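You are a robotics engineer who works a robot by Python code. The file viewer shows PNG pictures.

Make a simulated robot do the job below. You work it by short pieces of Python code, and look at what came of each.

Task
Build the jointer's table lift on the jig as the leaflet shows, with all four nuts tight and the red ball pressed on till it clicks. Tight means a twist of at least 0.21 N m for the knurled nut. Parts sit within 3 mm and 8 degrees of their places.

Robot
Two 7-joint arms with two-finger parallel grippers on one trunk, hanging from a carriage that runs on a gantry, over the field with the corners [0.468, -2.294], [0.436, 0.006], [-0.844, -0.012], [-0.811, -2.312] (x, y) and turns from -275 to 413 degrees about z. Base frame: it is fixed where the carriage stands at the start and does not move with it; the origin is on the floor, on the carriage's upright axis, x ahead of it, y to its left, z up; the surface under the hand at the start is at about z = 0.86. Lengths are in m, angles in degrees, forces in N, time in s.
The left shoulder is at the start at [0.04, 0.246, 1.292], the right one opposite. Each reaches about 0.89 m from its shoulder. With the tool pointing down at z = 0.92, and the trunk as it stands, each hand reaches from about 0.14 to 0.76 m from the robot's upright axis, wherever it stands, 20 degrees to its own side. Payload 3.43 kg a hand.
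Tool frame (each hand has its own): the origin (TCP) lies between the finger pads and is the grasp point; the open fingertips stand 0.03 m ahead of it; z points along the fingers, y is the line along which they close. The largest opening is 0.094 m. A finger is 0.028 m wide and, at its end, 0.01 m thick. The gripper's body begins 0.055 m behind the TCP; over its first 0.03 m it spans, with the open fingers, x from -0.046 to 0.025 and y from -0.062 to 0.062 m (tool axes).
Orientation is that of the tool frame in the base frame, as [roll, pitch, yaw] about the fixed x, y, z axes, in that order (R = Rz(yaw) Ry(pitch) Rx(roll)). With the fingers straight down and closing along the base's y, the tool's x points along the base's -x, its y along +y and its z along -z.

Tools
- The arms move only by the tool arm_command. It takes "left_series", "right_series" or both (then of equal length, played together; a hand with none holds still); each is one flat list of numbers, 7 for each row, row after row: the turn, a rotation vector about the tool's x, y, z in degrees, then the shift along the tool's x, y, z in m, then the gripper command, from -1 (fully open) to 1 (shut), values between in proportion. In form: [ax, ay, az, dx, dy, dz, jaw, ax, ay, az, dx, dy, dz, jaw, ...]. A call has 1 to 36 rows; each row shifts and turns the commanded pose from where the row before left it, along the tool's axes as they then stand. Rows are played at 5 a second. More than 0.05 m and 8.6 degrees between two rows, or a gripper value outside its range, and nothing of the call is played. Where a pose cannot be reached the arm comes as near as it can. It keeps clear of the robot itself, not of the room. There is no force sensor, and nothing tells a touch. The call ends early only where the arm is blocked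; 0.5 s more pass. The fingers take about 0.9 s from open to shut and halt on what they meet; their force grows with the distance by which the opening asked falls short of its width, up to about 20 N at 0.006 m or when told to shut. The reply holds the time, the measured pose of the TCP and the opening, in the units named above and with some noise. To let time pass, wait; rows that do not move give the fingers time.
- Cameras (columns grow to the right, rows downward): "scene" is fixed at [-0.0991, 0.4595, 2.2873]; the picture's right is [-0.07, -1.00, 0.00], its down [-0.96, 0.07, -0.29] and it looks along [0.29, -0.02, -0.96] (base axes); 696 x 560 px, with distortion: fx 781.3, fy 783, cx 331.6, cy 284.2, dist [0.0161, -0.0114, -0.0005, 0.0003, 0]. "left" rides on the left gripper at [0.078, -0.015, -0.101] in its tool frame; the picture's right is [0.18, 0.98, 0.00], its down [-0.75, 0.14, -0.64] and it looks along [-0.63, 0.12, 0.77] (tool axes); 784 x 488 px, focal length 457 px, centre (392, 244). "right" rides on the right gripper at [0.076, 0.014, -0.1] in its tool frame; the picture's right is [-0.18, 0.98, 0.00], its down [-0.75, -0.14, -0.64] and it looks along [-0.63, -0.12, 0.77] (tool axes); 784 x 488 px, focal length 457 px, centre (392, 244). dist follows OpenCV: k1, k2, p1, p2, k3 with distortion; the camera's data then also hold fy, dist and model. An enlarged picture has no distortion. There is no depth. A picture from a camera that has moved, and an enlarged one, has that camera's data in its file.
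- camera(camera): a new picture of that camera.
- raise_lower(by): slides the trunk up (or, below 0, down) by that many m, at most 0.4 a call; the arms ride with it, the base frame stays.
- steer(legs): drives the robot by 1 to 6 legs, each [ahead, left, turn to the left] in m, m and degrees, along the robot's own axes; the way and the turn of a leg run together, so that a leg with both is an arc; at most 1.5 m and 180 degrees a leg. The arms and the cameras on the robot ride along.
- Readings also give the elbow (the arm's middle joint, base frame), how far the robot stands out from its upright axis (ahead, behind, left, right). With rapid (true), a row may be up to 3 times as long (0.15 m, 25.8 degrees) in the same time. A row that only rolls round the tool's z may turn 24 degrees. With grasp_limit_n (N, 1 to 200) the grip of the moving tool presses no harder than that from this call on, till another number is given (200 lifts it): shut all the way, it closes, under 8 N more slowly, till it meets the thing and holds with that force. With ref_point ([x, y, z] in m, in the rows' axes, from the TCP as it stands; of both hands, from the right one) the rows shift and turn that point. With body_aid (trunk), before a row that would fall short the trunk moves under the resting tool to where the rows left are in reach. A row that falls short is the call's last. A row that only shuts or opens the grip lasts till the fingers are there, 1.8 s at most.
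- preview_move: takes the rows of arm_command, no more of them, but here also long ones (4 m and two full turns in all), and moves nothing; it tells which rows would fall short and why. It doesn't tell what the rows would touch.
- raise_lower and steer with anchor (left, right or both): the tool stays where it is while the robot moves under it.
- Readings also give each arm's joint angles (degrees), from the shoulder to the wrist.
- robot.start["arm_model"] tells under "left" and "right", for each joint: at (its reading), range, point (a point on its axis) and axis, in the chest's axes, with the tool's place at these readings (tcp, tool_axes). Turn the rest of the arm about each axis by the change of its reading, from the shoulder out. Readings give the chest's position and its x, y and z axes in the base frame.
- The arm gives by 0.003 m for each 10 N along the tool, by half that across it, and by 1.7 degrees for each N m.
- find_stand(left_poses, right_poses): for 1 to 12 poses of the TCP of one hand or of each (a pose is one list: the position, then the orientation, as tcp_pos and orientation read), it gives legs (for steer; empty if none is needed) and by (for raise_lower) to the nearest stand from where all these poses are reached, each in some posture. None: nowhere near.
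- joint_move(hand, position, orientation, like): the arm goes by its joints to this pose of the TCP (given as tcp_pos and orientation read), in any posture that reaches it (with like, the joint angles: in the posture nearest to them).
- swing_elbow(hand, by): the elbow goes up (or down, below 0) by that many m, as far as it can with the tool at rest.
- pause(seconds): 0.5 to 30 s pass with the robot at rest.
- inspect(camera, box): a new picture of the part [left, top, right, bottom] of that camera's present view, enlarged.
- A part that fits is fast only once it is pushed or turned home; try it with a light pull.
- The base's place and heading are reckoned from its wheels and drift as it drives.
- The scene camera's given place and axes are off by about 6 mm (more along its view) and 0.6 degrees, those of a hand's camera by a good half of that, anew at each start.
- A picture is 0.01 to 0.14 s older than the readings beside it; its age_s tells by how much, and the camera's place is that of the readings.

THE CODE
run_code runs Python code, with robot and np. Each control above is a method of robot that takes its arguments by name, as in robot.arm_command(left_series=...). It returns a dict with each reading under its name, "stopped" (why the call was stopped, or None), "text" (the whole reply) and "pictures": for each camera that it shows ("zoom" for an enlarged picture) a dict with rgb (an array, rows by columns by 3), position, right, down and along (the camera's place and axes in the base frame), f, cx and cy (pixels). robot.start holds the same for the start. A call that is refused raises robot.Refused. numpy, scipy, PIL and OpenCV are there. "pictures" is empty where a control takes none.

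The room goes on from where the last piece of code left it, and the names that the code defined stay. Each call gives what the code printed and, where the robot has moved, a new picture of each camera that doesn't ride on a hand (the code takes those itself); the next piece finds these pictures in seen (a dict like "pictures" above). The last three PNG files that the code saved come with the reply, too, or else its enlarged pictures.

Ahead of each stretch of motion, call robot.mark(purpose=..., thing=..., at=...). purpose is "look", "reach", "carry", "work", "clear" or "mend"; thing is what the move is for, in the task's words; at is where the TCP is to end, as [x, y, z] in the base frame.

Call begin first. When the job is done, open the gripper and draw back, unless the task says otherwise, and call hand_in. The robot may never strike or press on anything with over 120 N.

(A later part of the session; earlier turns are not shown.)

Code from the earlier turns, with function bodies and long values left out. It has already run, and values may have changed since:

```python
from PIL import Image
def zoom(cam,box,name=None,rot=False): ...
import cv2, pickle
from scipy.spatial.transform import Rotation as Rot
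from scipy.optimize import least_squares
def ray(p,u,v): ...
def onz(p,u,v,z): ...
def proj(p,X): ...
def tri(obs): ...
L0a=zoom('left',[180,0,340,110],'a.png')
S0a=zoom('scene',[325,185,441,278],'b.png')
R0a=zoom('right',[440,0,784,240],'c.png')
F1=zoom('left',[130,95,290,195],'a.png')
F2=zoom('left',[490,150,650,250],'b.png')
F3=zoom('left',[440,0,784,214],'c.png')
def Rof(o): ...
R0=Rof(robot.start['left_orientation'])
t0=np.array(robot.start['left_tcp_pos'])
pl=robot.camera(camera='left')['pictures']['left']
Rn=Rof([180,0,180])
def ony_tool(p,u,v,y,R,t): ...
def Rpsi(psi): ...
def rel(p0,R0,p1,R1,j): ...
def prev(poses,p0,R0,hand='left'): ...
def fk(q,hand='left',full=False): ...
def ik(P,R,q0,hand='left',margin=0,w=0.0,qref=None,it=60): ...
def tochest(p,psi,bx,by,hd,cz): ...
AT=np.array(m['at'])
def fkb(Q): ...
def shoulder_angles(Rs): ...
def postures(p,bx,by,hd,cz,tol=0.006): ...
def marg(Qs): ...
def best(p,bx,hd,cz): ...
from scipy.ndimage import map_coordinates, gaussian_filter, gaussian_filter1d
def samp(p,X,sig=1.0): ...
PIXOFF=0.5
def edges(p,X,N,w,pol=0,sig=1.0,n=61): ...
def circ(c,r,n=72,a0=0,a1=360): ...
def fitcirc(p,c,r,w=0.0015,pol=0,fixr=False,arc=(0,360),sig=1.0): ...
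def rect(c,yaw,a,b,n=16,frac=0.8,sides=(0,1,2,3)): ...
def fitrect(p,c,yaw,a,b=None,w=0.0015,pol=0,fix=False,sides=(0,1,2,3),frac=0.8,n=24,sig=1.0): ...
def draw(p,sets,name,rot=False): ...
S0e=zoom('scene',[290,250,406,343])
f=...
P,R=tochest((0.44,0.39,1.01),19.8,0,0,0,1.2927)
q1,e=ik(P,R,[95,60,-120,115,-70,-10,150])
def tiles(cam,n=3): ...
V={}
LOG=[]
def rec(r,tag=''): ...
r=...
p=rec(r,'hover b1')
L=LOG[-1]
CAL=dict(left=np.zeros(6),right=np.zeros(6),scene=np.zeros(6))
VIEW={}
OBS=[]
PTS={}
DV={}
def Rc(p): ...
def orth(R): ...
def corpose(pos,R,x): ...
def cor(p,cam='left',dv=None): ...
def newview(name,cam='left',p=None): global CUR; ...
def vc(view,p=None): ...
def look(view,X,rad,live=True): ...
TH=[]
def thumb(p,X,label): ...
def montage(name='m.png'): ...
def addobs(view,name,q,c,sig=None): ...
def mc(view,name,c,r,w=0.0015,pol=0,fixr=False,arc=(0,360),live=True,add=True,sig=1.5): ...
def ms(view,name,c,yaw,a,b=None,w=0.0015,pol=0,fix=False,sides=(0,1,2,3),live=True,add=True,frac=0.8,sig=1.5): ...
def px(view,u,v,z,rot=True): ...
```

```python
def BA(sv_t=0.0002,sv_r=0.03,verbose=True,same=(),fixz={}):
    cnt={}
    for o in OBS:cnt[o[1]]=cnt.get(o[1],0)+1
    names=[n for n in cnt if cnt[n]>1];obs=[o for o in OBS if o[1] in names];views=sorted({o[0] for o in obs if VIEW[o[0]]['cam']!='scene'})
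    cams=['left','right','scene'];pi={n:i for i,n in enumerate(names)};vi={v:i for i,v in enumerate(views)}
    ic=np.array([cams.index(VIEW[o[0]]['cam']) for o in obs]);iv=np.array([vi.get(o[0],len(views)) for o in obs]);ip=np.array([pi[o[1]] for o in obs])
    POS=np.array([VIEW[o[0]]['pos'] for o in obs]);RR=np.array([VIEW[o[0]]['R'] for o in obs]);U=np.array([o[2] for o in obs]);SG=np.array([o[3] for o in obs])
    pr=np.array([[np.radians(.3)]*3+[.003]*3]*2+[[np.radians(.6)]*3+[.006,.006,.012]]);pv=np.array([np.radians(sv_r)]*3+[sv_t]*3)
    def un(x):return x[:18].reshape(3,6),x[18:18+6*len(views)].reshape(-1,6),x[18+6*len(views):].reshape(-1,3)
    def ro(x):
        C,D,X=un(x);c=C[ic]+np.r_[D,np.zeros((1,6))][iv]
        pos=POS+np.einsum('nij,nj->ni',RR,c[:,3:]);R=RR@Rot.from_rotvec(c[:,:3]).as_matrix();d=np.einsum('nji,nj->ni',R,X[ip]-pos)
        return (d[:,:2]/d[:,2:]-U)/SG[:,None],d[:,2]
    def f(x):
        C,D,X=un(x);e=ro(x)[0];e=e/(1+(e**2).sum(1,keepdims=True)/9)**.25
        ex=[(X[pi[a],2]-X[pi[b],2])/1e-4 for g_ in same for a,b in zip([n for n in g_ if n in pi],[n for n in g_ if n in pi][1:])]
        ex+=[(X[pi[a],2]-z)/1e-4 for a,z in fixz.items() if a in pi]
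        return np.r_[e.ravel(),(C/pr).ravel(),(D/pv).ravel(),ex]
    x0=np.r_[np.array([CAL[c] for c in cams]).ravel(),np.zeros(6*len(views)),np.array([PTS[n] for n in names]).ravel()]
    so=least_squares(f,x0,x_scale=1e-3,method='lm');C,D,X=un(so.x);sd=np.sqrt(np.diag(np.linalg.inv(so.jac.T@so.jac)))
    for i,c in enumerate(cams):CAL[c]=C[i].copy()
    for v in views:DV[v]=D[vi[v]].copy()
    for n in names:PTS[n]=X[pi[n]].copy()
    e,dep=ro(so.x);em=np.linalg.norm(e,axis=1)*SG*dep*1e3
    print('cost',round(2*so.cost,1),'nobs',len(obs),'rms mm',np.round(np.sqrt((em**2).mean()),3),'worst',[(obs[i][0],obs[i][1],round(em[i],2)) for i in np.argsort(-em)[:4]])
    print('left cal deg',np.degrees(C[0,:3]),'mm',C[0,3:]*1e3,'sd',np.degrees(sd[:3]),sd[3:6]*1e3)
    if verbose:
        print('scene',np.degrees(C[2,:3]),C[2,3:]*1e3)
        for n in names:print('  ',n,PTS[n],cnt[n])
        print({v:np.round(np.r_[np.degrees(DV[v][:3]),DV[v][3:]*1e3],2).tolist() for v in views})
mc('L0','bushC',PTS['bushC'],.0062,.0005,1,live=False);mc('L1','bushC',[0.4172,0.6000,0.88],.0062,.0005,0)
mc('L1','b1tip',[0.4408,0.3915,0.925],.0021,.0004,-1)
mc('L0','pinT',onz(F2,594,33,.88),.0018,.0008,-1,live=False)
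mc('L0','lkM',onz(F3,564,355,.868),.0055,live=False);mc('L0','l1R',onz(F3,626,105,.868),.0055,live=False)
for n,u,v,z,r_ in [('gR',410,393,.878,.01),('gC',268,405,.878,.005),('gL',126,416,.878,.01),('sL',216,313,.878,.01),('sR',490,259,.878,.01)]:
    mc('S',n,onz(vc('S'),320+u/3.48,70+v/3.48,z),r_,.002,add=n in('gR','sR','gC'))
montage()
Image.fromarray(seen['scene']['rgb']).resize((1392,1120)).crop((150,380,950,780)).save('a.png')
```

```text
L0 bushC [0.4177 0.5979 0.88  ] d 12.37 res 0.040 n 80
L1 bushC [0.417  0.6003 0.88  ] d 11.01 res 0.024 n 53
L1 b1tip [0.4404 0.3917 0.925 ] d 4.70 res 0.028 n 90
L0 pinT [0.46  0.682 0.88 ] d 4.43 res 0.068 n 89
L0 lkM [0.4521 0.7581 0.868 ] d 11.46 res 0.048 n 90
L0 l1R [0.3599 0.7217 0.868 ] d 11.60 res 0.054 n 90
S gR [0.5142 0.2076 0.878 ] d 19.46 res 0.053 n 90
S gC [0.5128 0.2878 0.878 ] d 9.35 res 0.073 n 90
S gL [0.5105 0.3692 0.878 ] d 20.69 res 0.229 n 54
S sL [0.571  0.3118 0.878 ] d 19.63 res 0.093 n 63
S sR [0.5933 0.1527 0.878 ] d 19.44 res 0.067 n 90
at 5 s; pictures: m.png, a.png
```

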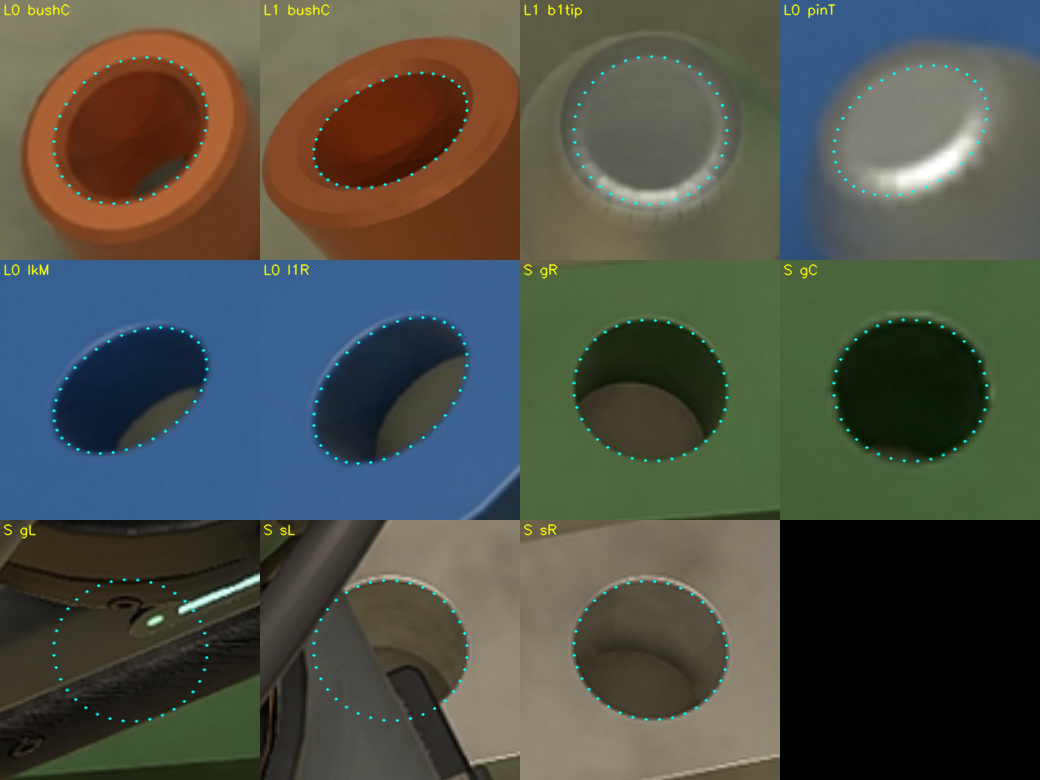

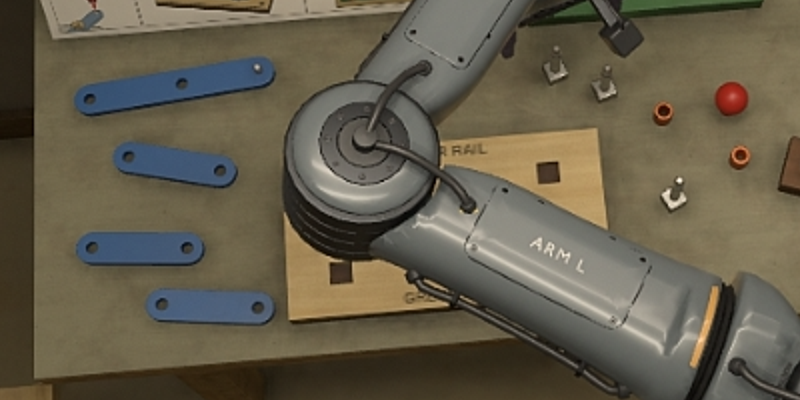

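```python
OBS[:]=[o for o in OBS if o[1]!='bushC']
newview('R1','right')
for n,u,v,r_ in [('gR',407,56,.01),('gC',623,11,.005),('sL',650,150,.01),('sR',264,261,.01)]:
    mc('R1',n,onz(R0a,u,v,.878),r_,.002)
mc('S','sL',[0.571,0.3118,0.878],.0098,live=True,arc=(100,330))
sp=lambda u,v,z:onz(vc('S'),(150+u)/2,(380+v)/2,z)
for n,u,v in [('lkE',90,99),('lkM',182,83),('l1L',128,157),('l1R',220,170),('l2L',92,247),('l2R',187,247),('l3L',161,304),('l3R',257,307)]:
    mc('S',n,sp(u,v,.868),.0057,.002)
mc('S','b1tip',onz(S0a,169,177,.925),.0023,.001,-1);mc('S','b2tip',onz(S0a,322,234,.925),.0023,.001,-1)
ms('S','pFR',[0.3355,0.3956,0.88],0.8,.0213);ms('S','pNL',sp(341,272,.88),0.8,.0213,w=.002)
OBS.append(('S','pNR',(lambda d:d[:2]/d[2])(Rc(S0e).T@(f[0]-S0e['position'])),1e-4));PTS['pNR']=f[0].copy()
montage()
OBS[:]=[o for o in OBS if not(o[0]=='L0' and o[1]=='gR')]
BA(same=[('gL','gC','gR','sL','sR'),('b1tip','b2tip'),('lkM','l1R')])
```

```text
R1 gR [0.5107 0.2159 0.878 ] d 19.12 res 0.030 n 90
R1 gC [0.5096 0.2947 0.878 ] d 9.27 res 0.032 n 68
R1 sL [0.5669 0.318  0.878 ] d 19.08 res 0.039 n 90
R1 sR [0.588  0.1621 0.878 ] d 19.16 res 0.036 n 90
S sL [0.5711 0.3114 0.878 ] d 18.96 res 0.071 n 47
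S lkE [0.4441 0.8304 0.868 ] d 11.40 res 0.056 n 90
S lkM [0.4537 0.7417 0.868 ] d 11.40 res 0.054 n 90
S l1L [0.3832 0.7932 0.868 ] d 11.47 res 0.060 n 90
S l1R [0.363  0.7064 0.868 ] d 11.51 res 0.058 n 90
S l2L [0.296  0.8272 0.868 ] d 11.48 res 0.041 n 90
S l2R [0.2894 0.7383 0.868 ] d 11.62 res 0.053 n 90
S l3L [0.2372 0.7623 0.868 ] d 11.62 res 0.052 n 90
S l3R [0.2277 0.6736 0.868 ] d 11.75 res 0.049 n 90
S b1tip [0.4419 0.3809 0.925 ] d 4.59 res 0.082 n 89
S b2tip [0.4197 0.3348 0.925 ] d 4.55 res 0.073 n 90
S pFR [0.3355 0.3955 0.88  ] yaw 0.80 a 21.30 b 21.30 res 0.047 n 96
S pNL [0.2522 0.5944 0.88  ] yaw 0.90 a 21.20 b 21.20 res 0.043 n 92
cost 11.7 nobs 21 rms mm 0.043 worst [('S', 'gC', np.float64(0.11)), ('S', 'sR', np.float64(0.07)), ('S', 'sL', np.float64(0.07)), ('S', 'l1R', np.float64(0.05))]
left cal deg [-0.0259 -0.2377 -0.0764] mm [ 0.5048 -1.8861  5.2779] sd [0.1362 0.1485 0.1695] [1.4719 2.0234 1.876 ]
scene [-0.1819 -0.406  -0.0124] [ 0.8462 -3.1471  5.3056]
   b1tip [0.4398 0.3908 0.9268] 3
   b2tip [0.4177 0.3449 0.9268] 2
   gL [0.5088 0.3785 0.8796] 2
   gC [0.5102 0.2987 0.8796] 4
   lkM [0.4515 0.7504 0.8701] 2
   l1R [0.3613 0.715  0.8701] 2
   gR [0.5115 0.2191 0.8796] 2
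   sR [0.5898 0.165  0.8797] 2
   sL [0.568  0.3224 0.8797] 2
{'L0': [-0.0, -0.01, -0.0, -0.03, 0.04, -0.01], 'L1': [0.0, 0.01, -0.0, 0.03, -0.05, 0.04], 'R1': [-0.0, 0.0, -0.0, 0.01, 0.01, -0.02]}
at 5 s; pictures: m.png
```

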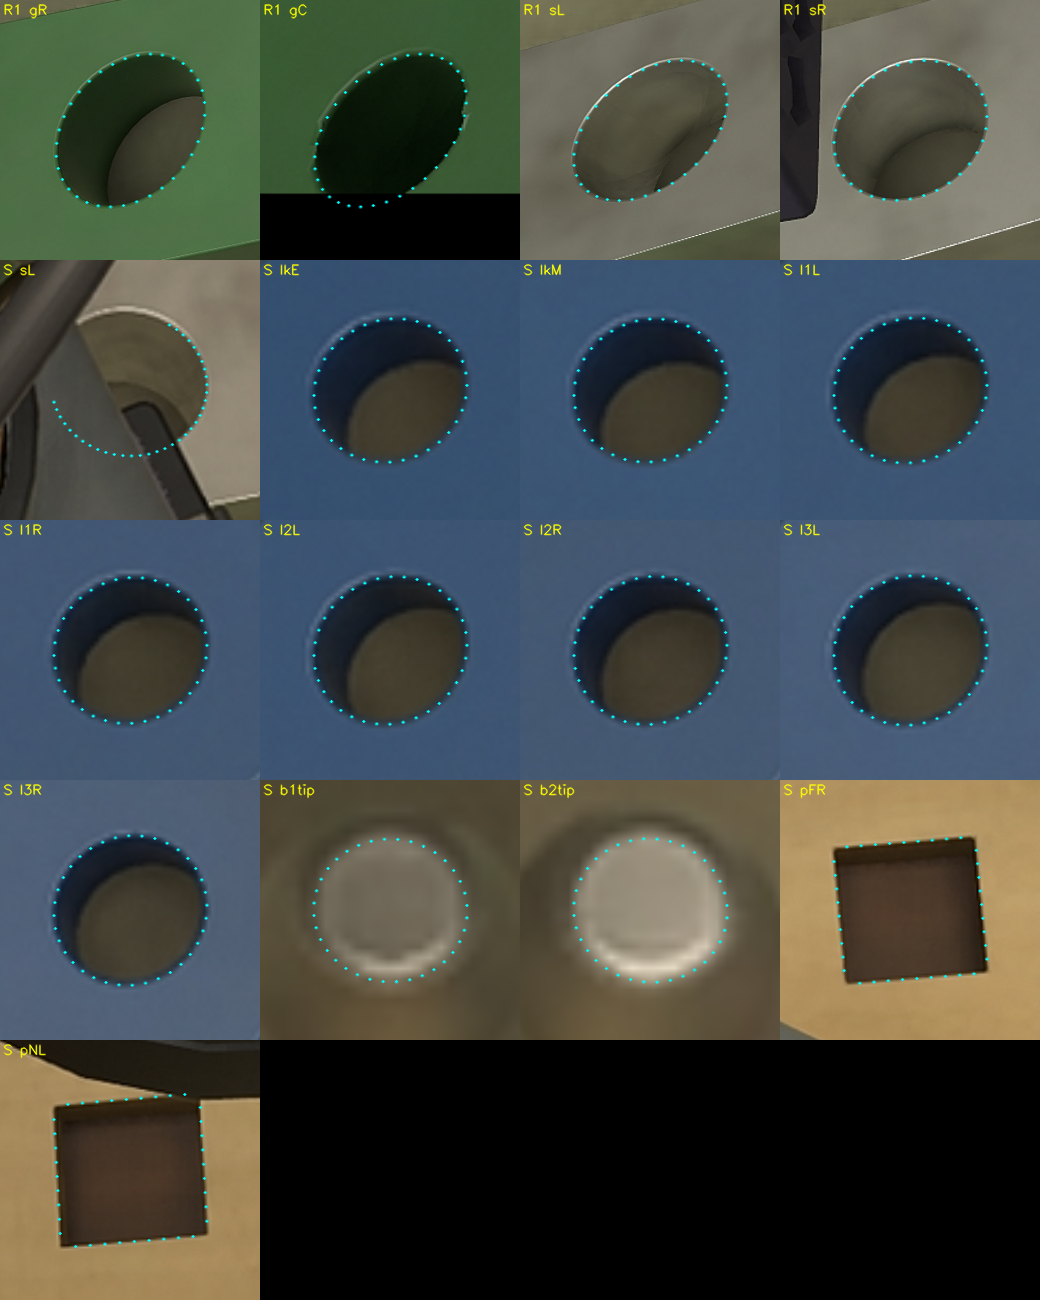

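```python
MR=orth(Rn.T@Rot.from_euler('z',-0.03,degrees=True).as_matrix()@VIEW['L0']['R']);Mt=np.array([0.0764,-0.0152,-0.1016])
print(MR)
def toolpose(view=None):
    v=VIEW[view or CUR];R=v['R']@MR.T;return v['pos']-R@Mt,R
def psi_of(R): return np.degrees(np.arctan2(-R[1,0],-R[0,0]))
def tilt_of(R): return np.degrees(R[:2,2])
tp,Rt=toolpose('L0')
a=vc('L0',F1);b=vc('L0',F2)
d1=Rt.T@ray(a,557,96);d2=Rt.T@ray(b,299,83);o=Rt.T@(a['position']-tp)
s=np.linalg.lstsq(np.c_[-d1,d2],np.array([0,0.094,0]),rcond=None)[0];print(o,o+s[0]*d1,o+s[1]*d2)
for p_,u,v,y in [(a,568,480,(o+s[0]*d1)[1]),(b,149,407,(o+s[1]*d2)[1])]:print(ony_tool(p_,u,v,y,Rt,tp))
tp,Rt=toolpose('L1');print(tp,psi_of(Rt),tilt_of(Rt))
def J(w): return float(np.clip(1-2*w/0.094,-1,1))
CMD=dict(left=[np.array([0.44,0.39,1.01]),19.8,-1.0],right=[np.array([0.4589,0.0607,1.165]),0.0,-1.0])
def plan(wps,hand='left',v=0.2,om=38,sm=0.5):
    """wps: (pos,psi,jaw[,speed]); None keeps the last value"""
    p,ps,j=CMD[hand];K=[np.r_[p,ps,j]];T=[0]
    for w_ in wps:
        k=K[-1].copy()
        if w_[0] is not None:k[:3]=w_[0]
        if w_[1] is not None:k[3]=w_[1]
        if w_[2] is not None:k[4]=w_[2]
        d=k-K[-1];T.append(T[-1]+max(np.linalg.norm(d[:3])/(w_[3] if len(w_)>3 else v),abs(d[3])/om,0.02));K.append(k)
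    K=np.array(K);n=max(1,int(np.ceil((T[-1]+sm)/0.2-0.3)));ts=np.arange(1,n+1)/n*(T[-1]+sm)
    u=np.linspace(0,sm,41);wt=np.hanning(43)[1:-1];wt/=wt.sum()
    return np.array([[wt@np.interp(t-u,T,K[:,i]) for i in range(5)] for t in ts])
def torows(S_,hand='left'):
    p,ps,j=CMD[hand];rows=[]
    for s in S_:
        rows.append(rel(p,Rpsi(ps),s[:3],Rpsi(s[3]),float(np.clip(s[4],-1,1))));p,ps=s[:3],s[3]
    rows=np.array(rows);rows[np.abs(rows)<1e-9]=0;return rows
def play(S_,tag,check=True,right=None,**kw):
    S_=np.asarray(S_,float);assert len(S_)<=36,len(S_)
    a=dict(left_series=torows(S_).ravel().tolist())
    if right is not None:
        n=max(len(S_),len(right));pad=lambda A:np.r_[A,np.tile(A[-1],(n-len(A),1))]
        S_=pad(S_);right=pad(right);a=dict(left_series=torows(S_).ravel().tolist(),right_series=torows(right,'right').ravel().tolist())
    if check:
        t=robot.preview_move(**a)['text']
        if 'every row is in reach' not in t: print('PREVIEW:',t);raise RuntimeError('not in reach')
    r=robot.arm_command(**a,**kw)
    CMD['left']=[S_[-1,:3].copy(),S_[-1,3],float(np.clip(S_[-1,4],-1,1))]
    if right is not None:CMD['right']=[right[-1,:3].copy(),right[-1,3],right[-1,4]]
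    global LAST;LAST=r
    p=rec(r,tag);newview(tag,p=p);tp,Rt=toolpose()
    print('   cam-tool',tp,'psi %.2f'%psi_of(Rt),'tilt',np.round(tilt_of(Rt),2),'| err mm',np.round((tp-CMD['left'][0])*1e3,2),'dpsi %.2f'%((psi_of(Rt)-CMD['left'][1]+180)%360-180))
    if r['stopped']:print(r['text'])
    return r
def go(wps,tag,v=0.2,om=38,sm=0.5,**kw): return play(plan(wps,'left',v,om,sm),tag,**kw)
def grip(j,tag,**kw):
    p,ps,_=CMD['left'];return play([np.r_[p,ps,j]],tag,check=False,**kw)
def show(name='a.png',box=None):
    if box is None: Image.fromarray(VIEW[CUR]['p']['rgb']).rotate(180).save(name)
    else: return zoom('left',[784-box[2],488-box[3],784-box[0],488-box[1]],name,True)
print(plan([([0.44,0.39,0.92],None,J(0.036),0.1)]))
```

```text
[[ 0.1838 -0.7534 -0.6314]
 [ 0.983   0.1415  0.1173]
 [ 0.001  -0.6422  0.7666]]
[ 0.0746 -0.0144 -0.0964] [ 0.0113 -0.0469  0.0286] [0.0114 0.0471 0.0287]
[-0.0166 -0.0469  0.029 ]
[-0.0154  0.0471  0.0284]
[0.4404 0.3898 1.0116] 19.762480115935254 [0.144  0.1404]
[[ 0.44    0.39    1.0081 19.8    -0.9744]
 [ 0.44    0.39    0.9948 19.8    -0.792 ]
 [ 0.44    0.39    0.975  19.8    -0.5201]
 [ 0.44    0.39    0.955  19.8    -0.2459]
 [ 0.44    0.39    0.9352 19.8     0.026 ]
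 [ 0.44    0.39    0.9219 19.8     0.2084]
 [ 0.44    0.39    0.92   19.8     0.234 ]]
at 5 s; pictures: none, as the robot has not moved
```

```python
go([([0.4398,0.3908,0.921],None,J(0.036),0.1)],'L2')
show('a.png')
mc('L2','b1tip',PTS['b1tip'],.0023,.0012,-1);mc('L2','gL',PTS['gL'],.0098);montage()
tp,Rt=toolpose();print(Rt.T@(PTS['b1tip']-tp))
L=LOG[-1];print(L['R'].T@(VIEW['L2']['pos']-L['tcp']))
```

```text
L2 t 6.4 stopped None tcp [0.4413, 0.39, 0.9202] [179.8, 0.0, -160.3] w 0.0364 q [98.4, 62.4, -120.3, 103.0, -67.0, -1.3, 149.2] chest [-0.0003, -0.0011, 1.2889]
   cam-tool [0.4379 0.3898 0.9199] psi 19.88 tilt [-0.11  0.25] | err mm [-1.92 -0.98 -1.05] dpsi 0.08
L2 b1tip [0.4398 0.3908 0.9268] d 6.50 res 0.169 n 69
L2 gL [0.5084 0.3782 0.8796] d 19.12 res 0.243 n 77
[-0.0021  0.0003 -0.0068]
[ 0.0796 -0.0146 -0.1014]
at 6 s; pictures: scene, a.png, m.png
```

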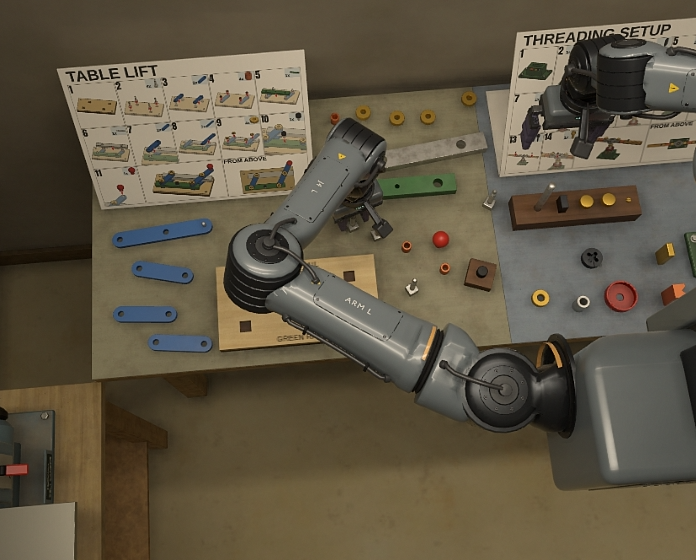

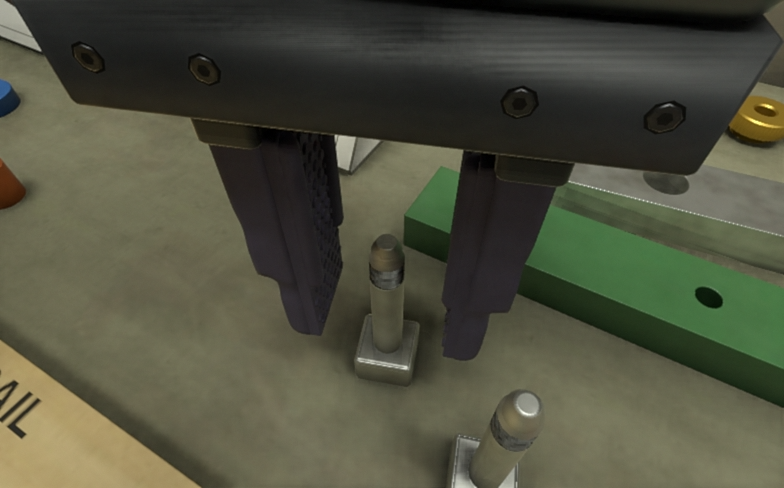

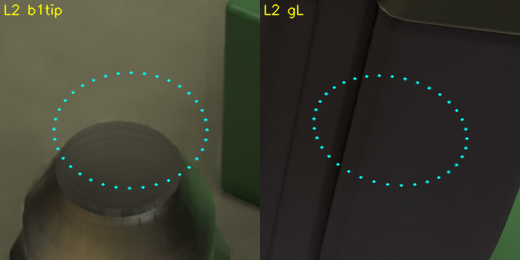

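```python
OBS[:]=[o for o in OBS if o[0]!='L2']
pr=robot.camera(camera='right')['pictures']['right']
for v in (VIEW['R0']['p'],VIEW['R1']['p'],pr):print(v['position'],v['right'],v['along'],v['age_s'])
print(LAST['right_tcp_pos'],LAST['right_orientation'],LAST['right_joint angles'],LAST['pictures'].keys())
for k,v in LAST['pictures'].items():print(k,v['position'],v.get('along'))
for i in range(3):
    p=robot.camera(camera='left')['pictures']['left'];print(p['position'],p['right'],p['along'],p['age_s'])
z=zoom('left',[300,100,500,260]);print(z['position'],z['right'])
for L in LOG:
    P,R=fk(L['q']);print(L['tag'],P+[0,0,L['chest'][2]],L['tcp'],psi_of(R),tilt_of(R),tilt_of(L['R']))
print(LAST['text'])
```

```text
[0.3817 0.0746 1.2641] [ 0.1837  0.983  -0.0007] [ 0.6312 -0.1184 -0.7665] 0.028
[0.3819 0.0747 1.2642] [ 0.1838  0.983  -0.0004] [ 0.6315 -0.1184 -0.7663] 0.021
[0.3816 0.0747 1.2642] [ 0.1836  0.983  -0.0007] [ 0.6314 -0.1184 -0.7664] 0.023
[0.4586, 0.0603, 1.1648] [180.0, 0.1, -180.0] [134.7, -5.7, -122.9, 89.6, -51.8, 44.7, -172.4] dict_keys([])
[0.3714 0.3491 1.0215] [-0.5071  0.8618  0.0037] [ 0.5524  0.3283 -0.7662] 0.038
[0.3714 0.3491 1.0215] [-0.5071  0.8618  0.0037] [ 0.5524  0.3283 -0.7662] 0.038
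[0.3714 0.3491 1.0215] [-0.5071  0.8618  0.0037] [ 0.5524  0.3283 -0.7662] 0.038
[0.3714 0.3491 1.0215] [-0.5071  0.8618  0.0037]
hover b1 [0.4403 0.3903 1.0104] [0.4399 0.3901 1.0114] 19.847401928567177 [0.1131 0.0416] [ 0.222  -0.0263]
L2 [0.4396 0.3907 0.9196] [0.4413 0.39   0.9202] 19.880275397090745 [-0.0433  0.1458] [-0.0674  0.1883]
time: 6.4
left_tcp_pos: [0.4413, 0.39, 0.9202]
left_orientation: [179.8, 0.0, -160.3]
left_gripper_width: 0.0364
left_joint angles: [98.4, 62.4, -120.3, 103.0, -67.0, -1.3, 149.2]
left_elbow: [0.2208, 0.5323, 1.3005]
right_tcp_pos: [0.4586, 0.0603, 1.1648]
right_orientation: [180.0, 0.1, -180.0]
right_gripper_width: 0.0941
right_joint angles: [134.7, -5.7, -122.9, 89.6, -51.8, 44.7, -172.4]
right_elbow: [0.2908, -0.1876, 1.5136]
left joints allow a turn about the tool's z of: [320.0, -20.0]
trunk travel left (down, up): [-0.525, 0.256]
robot x, y, heading: [0.0017, -0.0015, 0.2]
stands out: [0.507, 0.094, 0.613, 0.309]
chest position: [-0.0003, -0.0011, 1.2889]
chest axes: [[1.0, 0.0, 0.0], [0.0, 1.0, 0.0], [0.0, 0.0, 1.0]]
at 6 s; pictures: 106_zoom.png
```

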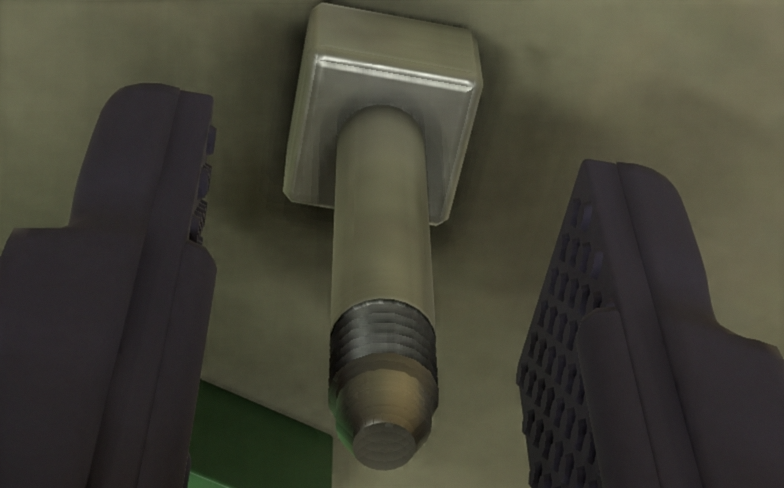

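```python
mc('L2','b1tip',px('L2',386.3,242,.9268),.0025,.0005,0)
mc('L2','b2tip',px('L2',527,403,.9268),.0023,.0008,-1)
mc('L2','gC',px('L2',708,297,.8796),.0048,.0015)
mc('L2','sL',px('L2',666,182,.8796),.0098,.0015)
mc('L2','n1',px('L2',764,109,.872),.0052,.0015,1)
mc('S','n1',onz(vc('S'),363,111.5,.872),.0052,.0015,1)
mc('L0','n1',px('L0',241,275,.872,False),.0052,.0015,1,live=False)
montage()
SRC={'L0':dict(cmd=(np.array([0.3733,0.4663,1.1434]),Rpsi(0.03)),rd=(t0,R0),fk=fk(AT)[0]+[0,0,1.2927]),
     'L1':dict(cmd=(np.array([0.44,0.39,1.01]),Rpsi(19.8)),rd=(LOG[0]['tcp'],LOG[0]['R'])),
     'L2':dict(cmd=(CMD['left'][0].copy(),Rpsi(19.8)),rd=(LOG[1]['tcp'],LOG[1]['R']))}
for v in SRC:SRC[v]['cam']=toolpose(v)
def setsrc(k):
    for v in SRC:
        p_,R_=SRC[v][k];VIEW[v]['pos']=p_+R_@Mt;VIEW[v]['R']=R_@MR
SAME=[('gL','gC','gR','sL','sR'),('b1tip','b2tip'),('lkM','l1R')]
keep=list(OBS);OBS[:]=[o for o in OBS if o[1]!='n1']
for k in ('cam','cmd','rd'):
    setsrc(k);print(k);BA(0.001,0.15,False,SAME);print({v:np.round(np.r_[np.degrees(DV[v][:3]),VIEW[v]['R']@DV[v][3:]*1e3],2).tolist() for v in SRC})
OBS[:]=keep
```

```text
L2 b1tip [0.4376 0.3901 0.9268] d 5.31 res 0.012 n 85
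L2 b2tip [0.4156 0.3444 0.9268] d 4.32 res 0.029 n 90
L2 gC [0.5074 0.2988 0.8796] d 9.37 res 0.030 n 90
L2 sL [0.565  0.3227 0.8796] d 19.04 res 0.027 n 59
L2 n1 [0.6616 0.284  0.872 ] d 10.31 res 0.144 n 90
S n1 [0.6796 0.3511 0.872 ] d 11.20 res 0.130 n 84
L0 n1 [0.6785 0.3495 0.872 ] d 10.82 res 0.102 n 36
cam
cost 16.0 nobs 25 rms mm 0.057 worst [('S', 'sL', np.float64(0.17)), ('S', 'gC', np.float64(0.16)), ('L2', 'sL', np.float64(0.07)), ('L2', 'b1tip', np.float64(0.06))]
left cal deg [ 0.1063 -0.2895 -0.046 ] mm [-0.0368 -1.6511  4.6963] sd [0.1538 0.1769 0.1898] [1.9754 2.193  2.1344]
{'L0': [0.01, 0.03, 0.01, -0.09, -0.26, -0.04], 'L1': [0.06, 0.03, 0.0, -0.52, -0.06, -0.59], 'L2': [-0.04, -0.14, -0.02, 0.68, 0.43, 0.11]}
cmd
cost 14.8 nobs 25 rms mm 0.055 worst [('S', 'sL', np.float64(0.17)), ('S', 'gC', np.float64(0.14)), ('L2', 'gC', np.float64(0.07)), ('L2', 'sL', np.float64(0.06))]
left cal deg [ 0.0007 -0.1733 -0.0093] mm [ 0.3348 -2.1402  4.1588] sd [0.1538 0.1769 0.19  ] [1.9759 2.1913 2.1379]
{'L0': [0.06, -0.0, -0.01, 0.18, 0.05, -0.48], 'L1': [-0.08, -0.04, -0.0, 0.23, 0.21, 0.78], 'L2': [0.02, -0.0, 0.01, -0.31, -0.22, -0.8]}
rd
cost 17.8 nobs 25 rms mm 0.057 worst [('S', 'sL', np.float64(0.16)), ('S', 'gC', np.float64(0.16)), ('L2', 'b1tip', np.float64(0.09)), ('L2', 'gC', np.float64(0.07))]
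left cal deg [-0.0135 -0.2373 -0.0881] mm [ 0.8517 -1.9426  4.54  ] sd [0.1538 0.1769 0.1898] [1.9762 2.1916 2.1377]
{'L0': [-0.07, -0.0, -0.02, 0.48, -0.16, 0.26], 'L1': [0.04, -0.01, 0.1, 0.86, -0.1, -0.71], 'L2': [0.03, -0.05, -0.1, -1.28, 0.25, -0.07]}
at 6 s; pictures: m.png
```

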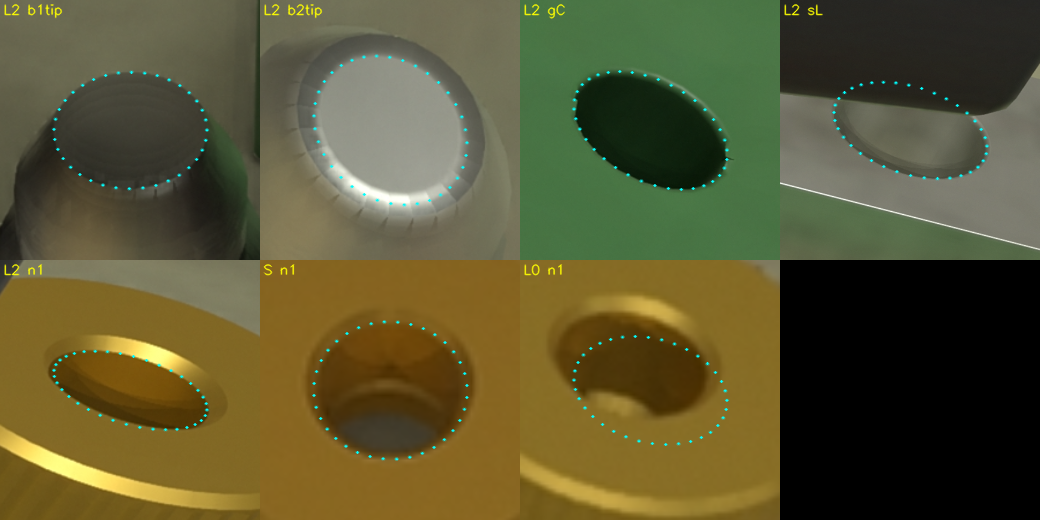

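```python
OBS[:]=[o for o in OBS if o[1]!='n1'];PTS.pop('n1')
def avgpose(lst,w=None):
    w=np.ones(len(lst)) if w is None else np.array(w,float);w=w/w.sum()
    return sum(a*l[0] for a,l in zip(w,lst)),orth(sum(a*l[1] for a,l in zip(w,lst)))
def setavg(v,w=(1,1,1)):
    p_,R_=avgpose([SRC[v][k] for k in('cam','rd','cmd')],w);VIEW[v]['pos']=p_+R_@Mt;VIEW[v]['R']=R_@MR
for v in SRC:setavg(v)
def vc(view,p=None):
    v=VIEW[view];q=dict(p or v['p']);pos,R=corpose(v['pos'],v['R'],CAL[v['cam']]+DV.get(view,0))
    q.update(position=pos,right=R[:,0],down=R[:,1],along=R[:,2]);return q
def tool(view=None):
    "best estimate of the true tool pose"
    view=view or CUR;q=vc(view);cp,cR=corpose(Mt,MR,CAL['left']);R=Rc(q)@cR.T;return q['position']-R@cp,R
BA(0.0005,0.08,True,SAME)
def play(S_,tag,check=True,right=None,loaded=False,**kw):
    global LAST
    S_=np.asarray(S_,float);assert len(S_)<=36,len(S_);assert tag not in VIEW,tag
    a=dict(left_series=torows(S_).ravel().tolist())
    if right is not None:
        n=max(len(S_),len(right));pad=lambda A:np.r_[A,np.tile(A[-1],(n-len(A),1))]
        S_=pad(S_);right=pad(right);a=dict(left_series=torows(S_).ravel().tolist(),right_series=torows(right,'right').ravel().tolist())
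    if check:
        t=robot.preview_move(**a)['text']
        if 'every row is in reach' not in t: print('PREVIEW:',t);raise RuntimeError('not in reach')
    r=robot.arm_command(**a,**kw)
    CMD['left']=[S_[-1,:3].copy(),S_[-1,3],float(np.clip(S_[-1,4],-1,1))]
    if right is not None:CMD['right']=[right[-1,:3].copy(),right[-1,3],right[-1,4]]
    LAST=r;after(r,tag,loaded)
    if r['stopped']:print(r['text']);raise RuntimeError('stopped')
    return r
def after(r,tag,loaded=False):
    p=robot.camera(camera='left')['pictures']['left'];newview(tag,p=p)
    L=dict(tag=tag,t=r['time'],tcp=np.array(r['left_tcp_pos']),R=Rof(r['left_orientation']),q=np.array(r['left_joint angles']),w=r['left_gripper_width'],chest=r.get('chest position'));LOG.append(L)
    SRC[tag]=dict(cam=toolpose(tag),rd=(L['tcp'],L['R']),cmd=(CMD['left'][0].copy(),Rpsi(CMD['left'][1])))
    m_=avgpose([SRC[tag]['cam'],SRC[tag]['rd']]);e=m_[0]-CMD['left'][0]
    setavg(tag,(1,1,0 if loaded or np.linalg.norm(e)>0.003 else 1))
    print('%s t=%.1f w=%.1f cmd'%(tag,r['time'],L['w']*1e3),CMD['left'][0],'%.1f'%CMD['left'][1],'| err cam',np.round((SRC[tag]['cam'][0]-CMD['left'][0])*1e3,1),'rd',np.round((L['tcp']-CMD['left'][0])*1e3,1),'dpsi %.2f'%((psi_of(m_[1])-CMD['left'][1]+180)%360-180),'tilt',np.round(tilt_of(m_[1]),2),'q',np.round(L['q']).astype(int),'cz',L['chest'][2])
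def ray_z(view,name,z):
    o=[o for o in OBS if o[0]==view and o[1]==name][0];q=vc(view);d=Rc(q)@np.r_[o[2],1];return q['position']+d*(z-q['position'][2])/d[2]
for z in (0.875,0.88,0.885):print(z,[ray_z('S',n,z) for n in('pFR','pNR','pNL')])
grip(1,'L3')
z=show('a.png',[260,200,520,400])
```

```text
cost 14.4 nobs 25 rms mm 0.057 worst [('S', 'sL', np.float64(0.17)), ('S', 'gC', np.float64(0.16)), ('L2', 'b1tip', np.float64(0.08)), ('L2', 'sL', np.float64(0.06))]
left cal deg [ 0.0177 -0.2618 -0.0634] mm [ 0.5778 -1.9648  4.8483] sd [0.1289 0.1484 0.1711] [1.6761 2.0733 1.9636]
scene [-0.2403 -0.4607 -0.009 ] [ 2.5263 -3.9098  3.6913]
   b1tip [0.4391 0.3905 0.9269] 4
   b2tip [0.417  0.3446 0.9269] 3
   gL [0.5081 0.3782 0.8795] 2
   gC [0.5095 0.2984 0.8795] 5
   lkM [0.4511 0.7507 0.8694] 2
   l1R [0.3607 0.7153 0.8694] 2
   gR [0.5108 0.2188 0.8795] 2
   sR [0.5892 0.1646 0.8795] 2
   sL [0.5674 0.3222 0.8795] 3
{'L0': [-0.0, 0.02, -0.01, -0.06, 0.05, 0.05], 'L1': [-0.0, -0.01, 0.02, -0.07, 0.08, 0.15], 'L2': [0.01, -0.03, -0.02, 0.15, -0.18, -0.06], 'R1': [-0.01, 0.01, -0.0, 0.0, 0.05, -0.14]}
0.875 [array([0.3353, 0.4049, 0.875 ]), array([0.2545, 0.4437, 0.875 ]), array([0.252 , 0.6038, 0.875 ])]
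0.88 [array([0.3338, 0.4051, 0.88  ]), array([0.2533, 0.4437, 0.88  ]), array([0.2507, 0.6033, 0.88  ])]
0.885 [array([0.3322, 0.4053, 0.885 ]), array([0.252 , 0.4437, 0.885 ]), array([0.2495, 0.6028, 0.885 ])]
L3 t=7.4 w=9.1 cmd [0.4398 0.3908 0.921 ] 19.8 | err cam [-1.9 -1.  -1. ] rd [ 1.6 -0.9 -0.8] dpsi -0.01 tilt [-0.08  0.22] q [  98   62 -120  103  -67   -1  149] cz 1.2889
at 7 s; pictures: scene, a.png
```

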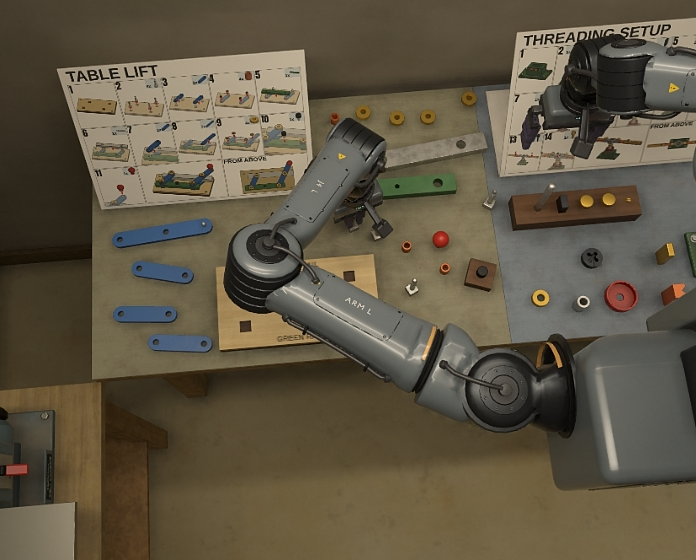

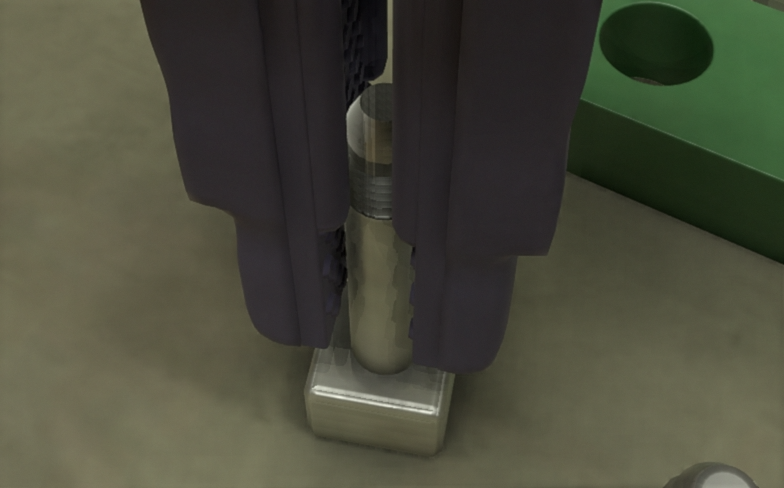

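```python
from scipy.spatial import ConvexHull
def boxpts(a,b,h,ch):
    P=[]
    for sx in(-1,1):
        for sy in(-1,1):
            for z,sz in((0,1),(h,-1)):
                for u in np.linspace(0,np.pi/2,4):
                    for v in np.linspace(0,np.pi/2,4):
                        n=np.array([np.cos(u)*np.cos(v),np.sin(u)*np.cos(v),np.sin(v)])
                        P.append([sx*(a/2-ch+ch*n[0]),sy*(b/2-ch+ch*n[1]),z+sz*(ch-ch*n[2])])
    return np.array(P)
def cylpts(prof,n=90):
    a=np.linspace(0,2*np.pi,n,endpoint=False);return np.vstack([np.c_[r*np.cos(a),r*np.sin(a),0*a+z] for r,z in prof])
def place(P,x): return P@Rot.from_euler('z',x[3],degrees=True).as_matrix().T+x[:3]
def silh(q,X,step=5):
    uv=proj(q,X);h=ConvexHull(uv).vertices;a=uv[h];b=np.roll(a,-1,0);Ls=np.linalg.norm(b-a,axis=1);cs=np.r_[0,np.cumsum(Ls)]
    s=np.arange(0,cs[-1],step);k=np.searchsorted(cs,s,'right')-1;t=(s-cs[k])/Ls[k];d=(b-a)[k]/Ls[k,None]
    return h[k],np.roll(h,-1)[k],t,np.c_[d[:,1],-d[:,0]]
def edges2(q,uv,N,w,sig=1.5,n=41):
    key='_g%g'%sig
    if key not in q:q[key]=np.stack([gaussian_filter(q['rgb'][...,c].astype(np.float32),sig) for c in range(3)],-1)
    s=np.linspace(-w,w,n);P=(uv[:,None]+s[None,:,None]*N[:,None]-PIXOFF).reshape(-1,2)
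    I=np.stack([map_coordinates(q[key][...,c],[P[:,1],P[:,0]],order=1,cval=np.nan) for c in range(3)],-1).reshape(len(uv),n,3)
    G=np.nan_to_num(np.linalg.norm(np.gradient(np.log(I+15),axis=1),axis=-1));k=G.argmax(1);ok=(k>0)&(k<n-1)&~np.isnan(I).any((1,2))
    return s[k],G.max(1)*ok
def fitsil(q,model,x0,free,sel=None,w=0.0012,label='',sd=None):
    """model(x)->3D points; sel(points at the outline)->mask"""
    x=np.array(x0,float);free=list(free);mm=q['f']/((model(x).mean(0)-q['position'])@q['along'])
    sc=np.array([1e-3 if abs(i)!=3 else 1 for i in free]) if sd is None else np.array(sd)
    for ww in(w,w*.6,w*.35,w*.25):
        X=model(x);i,j,t,N=silh(q,X);Y=X[i]*(1-t[:,None])+X[j]*t[:,None];ok=np.ones(len(i),bool) if sel is None else sel(Y,x)
        s,g=edges2(q,proj(q,Y),N,ww*mm);ok&=g>0.15*np.percentile(g[ok],75)
        i,j,t,N=i[ok],j[ok],t[ok],N[ok];U=proj(q,Y[ok])+s[ok,None]*N
        def f(v):
            xx=x.copy();xx[free]=v;X=model(xx);return np.r_[((proj(q,X[i]*(1-t[:,None])+X[j]*t[:,None])-U)*N).sum(1)/mm,(v-np.array(x0)[free])/sc*3e-5]
        so=least_squares(f,x[free],loss='cauchy',f_scale=ww*0.15,x_scale=sc);x[free]=so.x
    X=model(x);i,j,t,N=silh(q,X,9);Y=X[i]*(1-t[:,None])+X[j]*t[:,None];thumb(q,Y if sel is None else Y[sel(Y,x)],label)
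    print(label,np.round(x,4),'res %.3f n %d'%(1e3*np.median(abs(so.fun)),ok.sum()));return x
head=lambda x:place(boxpts(x[4],x[4],x[5],0.001),x)
def nearsel(q,lim):
    def sel(Y,x):
        d=q['position']-x[:3];d[2]=0;d/=np.linalg.norm(d);return (Y-x[:3])@d>lim
    return sel
q=look('L0',[0.439,0.3905,0.87],0.02,False);fitsil(q,head,[0.4391,0.3905,0.8615,19.8,.02,.012],[0,1,3],nearsel(q,-0.004),label='L0 b1')
q=look('L3',[0.439,0.3905,0.87],0.02);x=fitsil(q,head,[0.4391,0.3905,0.8615,19.8,.02,.012],[0,1,3],nearsel(q,0.004),label='L3 b1')
ms('L3','h',[0.4391,0.3905,0.8735],19.8,.018,fix=True,sides=(1,2,3),add=False)
mc('L3','gL',PTS['gL'],.0097);mc('L3','gC',PTS['gC'],.0047);mc('L3','b2tip',PTS['b2tip'],.0022,.0006,-1)
mc('L3','gLbot',PTS['gL']-[0,0,.018],.0097,arc=(-20,60),fixr=True,add=False)
q=vc('L0',L0a)
for z in (0.87,0.8715,0.8735):print(z,fitrect(q,[0.439,0.3905,z],19.8,.018)[:3])
montage()
```

```text
L0 b1 [ 0.439   0.3901  0.8615 19.4891  0.02    0.012 ] res 0.061 n 56
L3 b1 [ 0.4389  0.3903  0.8615 19.5196  0.02    0.012 ] res 0.025 n 77
L3 h [0.4388 0.3911 0.8735] yaw 19.72 a 18.00 b 18.00 res 0.009 n 34
L3 gL [0.5082 0.3781 0.8795] d 19.16 res 0.030 n 87
L3 gC [0.5096 0.2984 0.8795] d 9.43 res 0.039 n 90
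L3 b2tip [0.4172 0.3447 0.9269] d 4.35 res 0.030 n 90
L3 gLbot [0.5069 0.3777 0.8615] d 19.40 res 0.025 n 53
0.87 (array([0.4399, 0.3901, 0.87  ]), np.float64(19.795011425366578), np.float64(0.017638085934062086))
0.8715 (array([0.4393, 0.3904, 0.8715]), np.float64(19.81474347537548), np.float64(0.01756677847019989))
0.8735 (array([0.4386, 0.3907, 0.8735]), np.float64(19.815023892168014), np.float64(0.01747366283069121))
at 7 s; pictures: m.png
```

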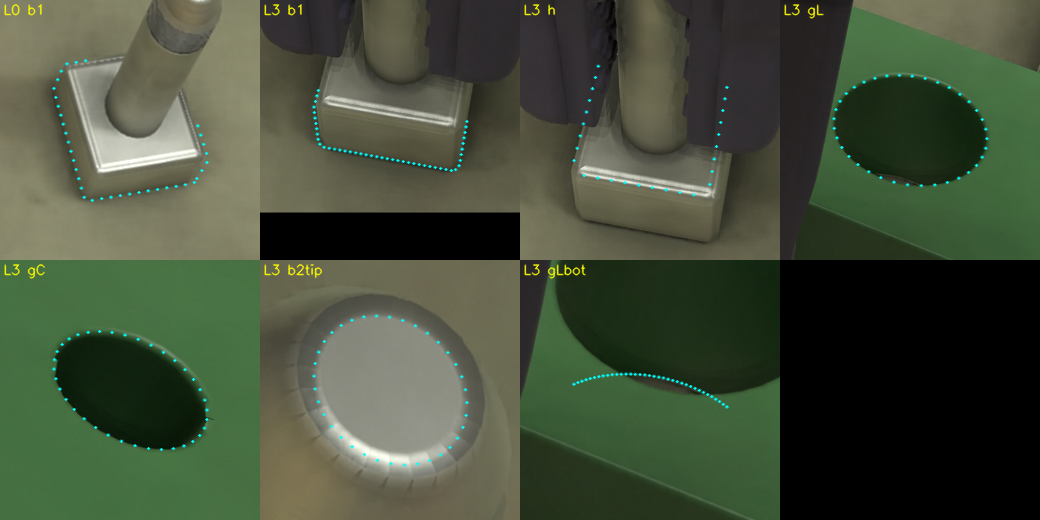

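```python
ZT=0.8613
def held(x,view=None):
    tp,Rt=tool(view);return Rt.T@(np.asarray(x[:3])-tp),x[3]-psi_of(Rt)
H=held([0.4389,0.3903,ZT,19.6]);print(H)
def tcp_for(H,pos,yaw):
    psi=yaw-H[1];return np.asarray(pos)-Rpsi(psi)@H[0],psi
p_,ps=tcp_for(H,[0.3312,0.5647,0.93],0.8);print(p_,ps)
robot.mark(purpose='carry',thing='first bolt',at=[0.331,0.565,0.93])
c=CMD['left'][0]
go([(c+[0,0,0.055],None,None,0.12),(p_,ps,None)],'L4')
show('a.png')
```

```text
(array([0.0007, 0.0002, 0.0591]), np.float64(-0.19210570776854397))
[0.3319 0.5645 0.9891] 0.992105707768544
L4 t=10.3 w=9.1 cmd [0.3319 0.5645 0.9891] 1.0 | err cam [-0.3  0.6 -1.6] rd [-0.8  0.6 -1.3] dpsi 0.20 tilt [-0.15 -0.16] q [  93   94 -100  104  -84   -2  101] cz 1.2932
at 10 s; pictures: scene, a.png
```

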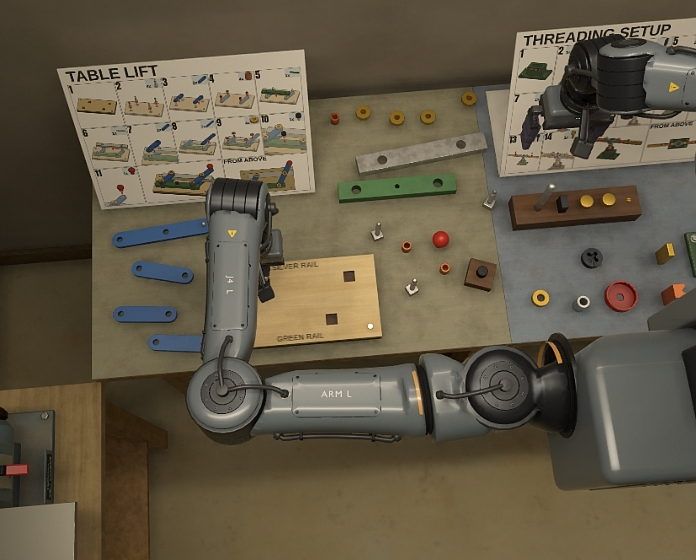

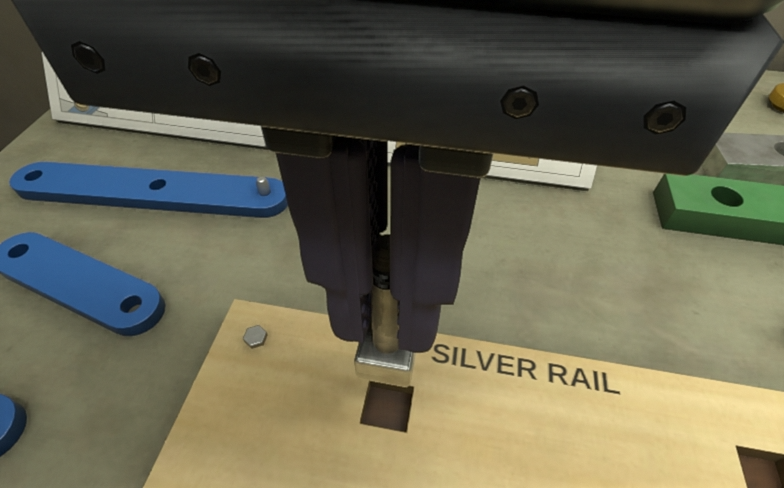

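```python
ms('L4','pFL',px('L4',387,406,.88),0.8,.0212,w=.002)
mc('L4','gL',PTS['gL'],.0097,.002)
for n in('lkM','l1R'):mc('L4',n,PTS[n],.0057,.002)
for n in('lkE','l1L'):mc('L4',n,ray_z('S',n,.8694),.0057,.002)
mc('S','gL',PTS['gL'],.0097,.001);mc('S','sL',PTS['sL'],.0097,.001)
ms('S','pNR',ray_z('S','pNR',.88),0.8,.0212)
q=look('L4',tool()[0]-[0,0,0.055],0.02);tp,Rt=tool();x=fitsil(q,head,np.r_[tp+Rt@H[0],1,.02,.011],[0,1,3],nearsel(q,0.004),label='L4 held');print(held(x))
montage()
SAME=[('gL','gC','gR','sL','sR'),('b1tip','b2tip'),('lkM','l1R','lkE','l1L','l2L','l2R','l3L','l3R'),('pFL','pFR','pNL','pNR')]
BA(0.0005,0.08,True,SAME)
for z in (0.875,0.88,0.885):print(z,ray_z('L4','pFL',z),ray_z('S','pNL',z)+ray_z('S','pFR',z)-ray_z('S','pNR',z))
show('a.png',[320,330,460,450]);
```

```text
L4 pFL [0.3307 0.5653 0.88  ] yaw 0.94 a 21.23 b 21.23 res 0.015 n 71
L4 gL [0.5089 0.3789 0.8795] d 19.06 res 0.035 n 90
L4 lkM [0.4521 0.7516 0.8694] d 11.26 res 0.039 n 90
L4 l1R [0.3615 0.7159 0.8694] d 11.41 res 0.033 n 90
L4 lkE [0.4426 0.8405 0.8694] d 11.24 res 0.042 n 90
L4 l1L [0.3817 0.8031 0.8694] d 11.33 res 0.030 n 90
S gL [0.508  0.3782 0.8795] d 19.38 res 0.060 n 90
S sL [0.5674 0.3225 0.8795] d 19.37 res 0.061 n 90
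S pNR [0.2533 0.4437 0.88  ] yaw 0.81 a 21.23 b 21.23 res 0.050 n 96
L4 held [0.3307 0.5652 0.929  0.9666 0.02   0.011 ] res 0.022 n 42
(array([0.0007, 0.0004, 0.0591]), np.float64(-0.16032520206379575))
cost 13.6 nobs 36 rms mm 0.033 worst [('S', 'gL', np.float64(0.08)), ('S', 'gC', np.float64(0.08)), ('L2', 'b1tip', np.float64(0.06)), ('S', 'l1R', np.float64(0.06))]
left cal deg [ 0.0183 -0.3158 -0.0084] mm [ 0.372  -1.8605  5.0132] sd [0.1043 0.1193 0.1348] [1.5614 1.9416 1.871 ]
scene [-0.1739 -0.384   0.0746] [ 0.5351 -2.6695  4.1206]
   b1tip [0.4395 0.3903 0.9269] 4
   b2tip [0.4173 0.3445 0.9269] 4
   gL [0.5086 0.3779 0.8794] 5
   gC [0.5099 0.2981 0.8794] 6
   lkM [0.4519 0.7503 0.8698] 3
   l1R [0.3615 0.715  0.8698] 3
   gR [0.5111 0.2184 0.8793] 2
   sR [0.5895 0.1641 0.8794] 2
   sL [0.5679 0.322  0.8793] 3
   lkE [0.4425 0.8389 0.8698] 2
   l1L [0.3818 0.8017 0.8698] 2
{'L0': [-0.03, 0.03, 0.0, 0.0, 0.14, 0.21], 'L1': [-0.01, -0.01, 0.02, -0.07, 0.12, 0.2], 'L2': [0.01, -0.0, -0.03, 0.1, -0.11, -0.04], 'L3': [-0.01, 0.0, -0.01, 0.03, -0.07, -0.06], 'L4': [0.04, -0.04, 0.02, -0.05, -0.14, -0.17], 'R1': [-0.01, 0.01, -0.0, -0.02, 0.06, -0.14]}
0.875 [0.3324 0.5651 0.875 ] [0.3333 0.565  0.875 ]
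0.88 [0.3307 0.5647 0.88  ] [0.3318 0.5646 0.88  ]
0.885 [0.3289 0.5643 0.885 ] [0.3303 0.5643 0.885 ]
at 10 s; pictures: m.png, a.png
```

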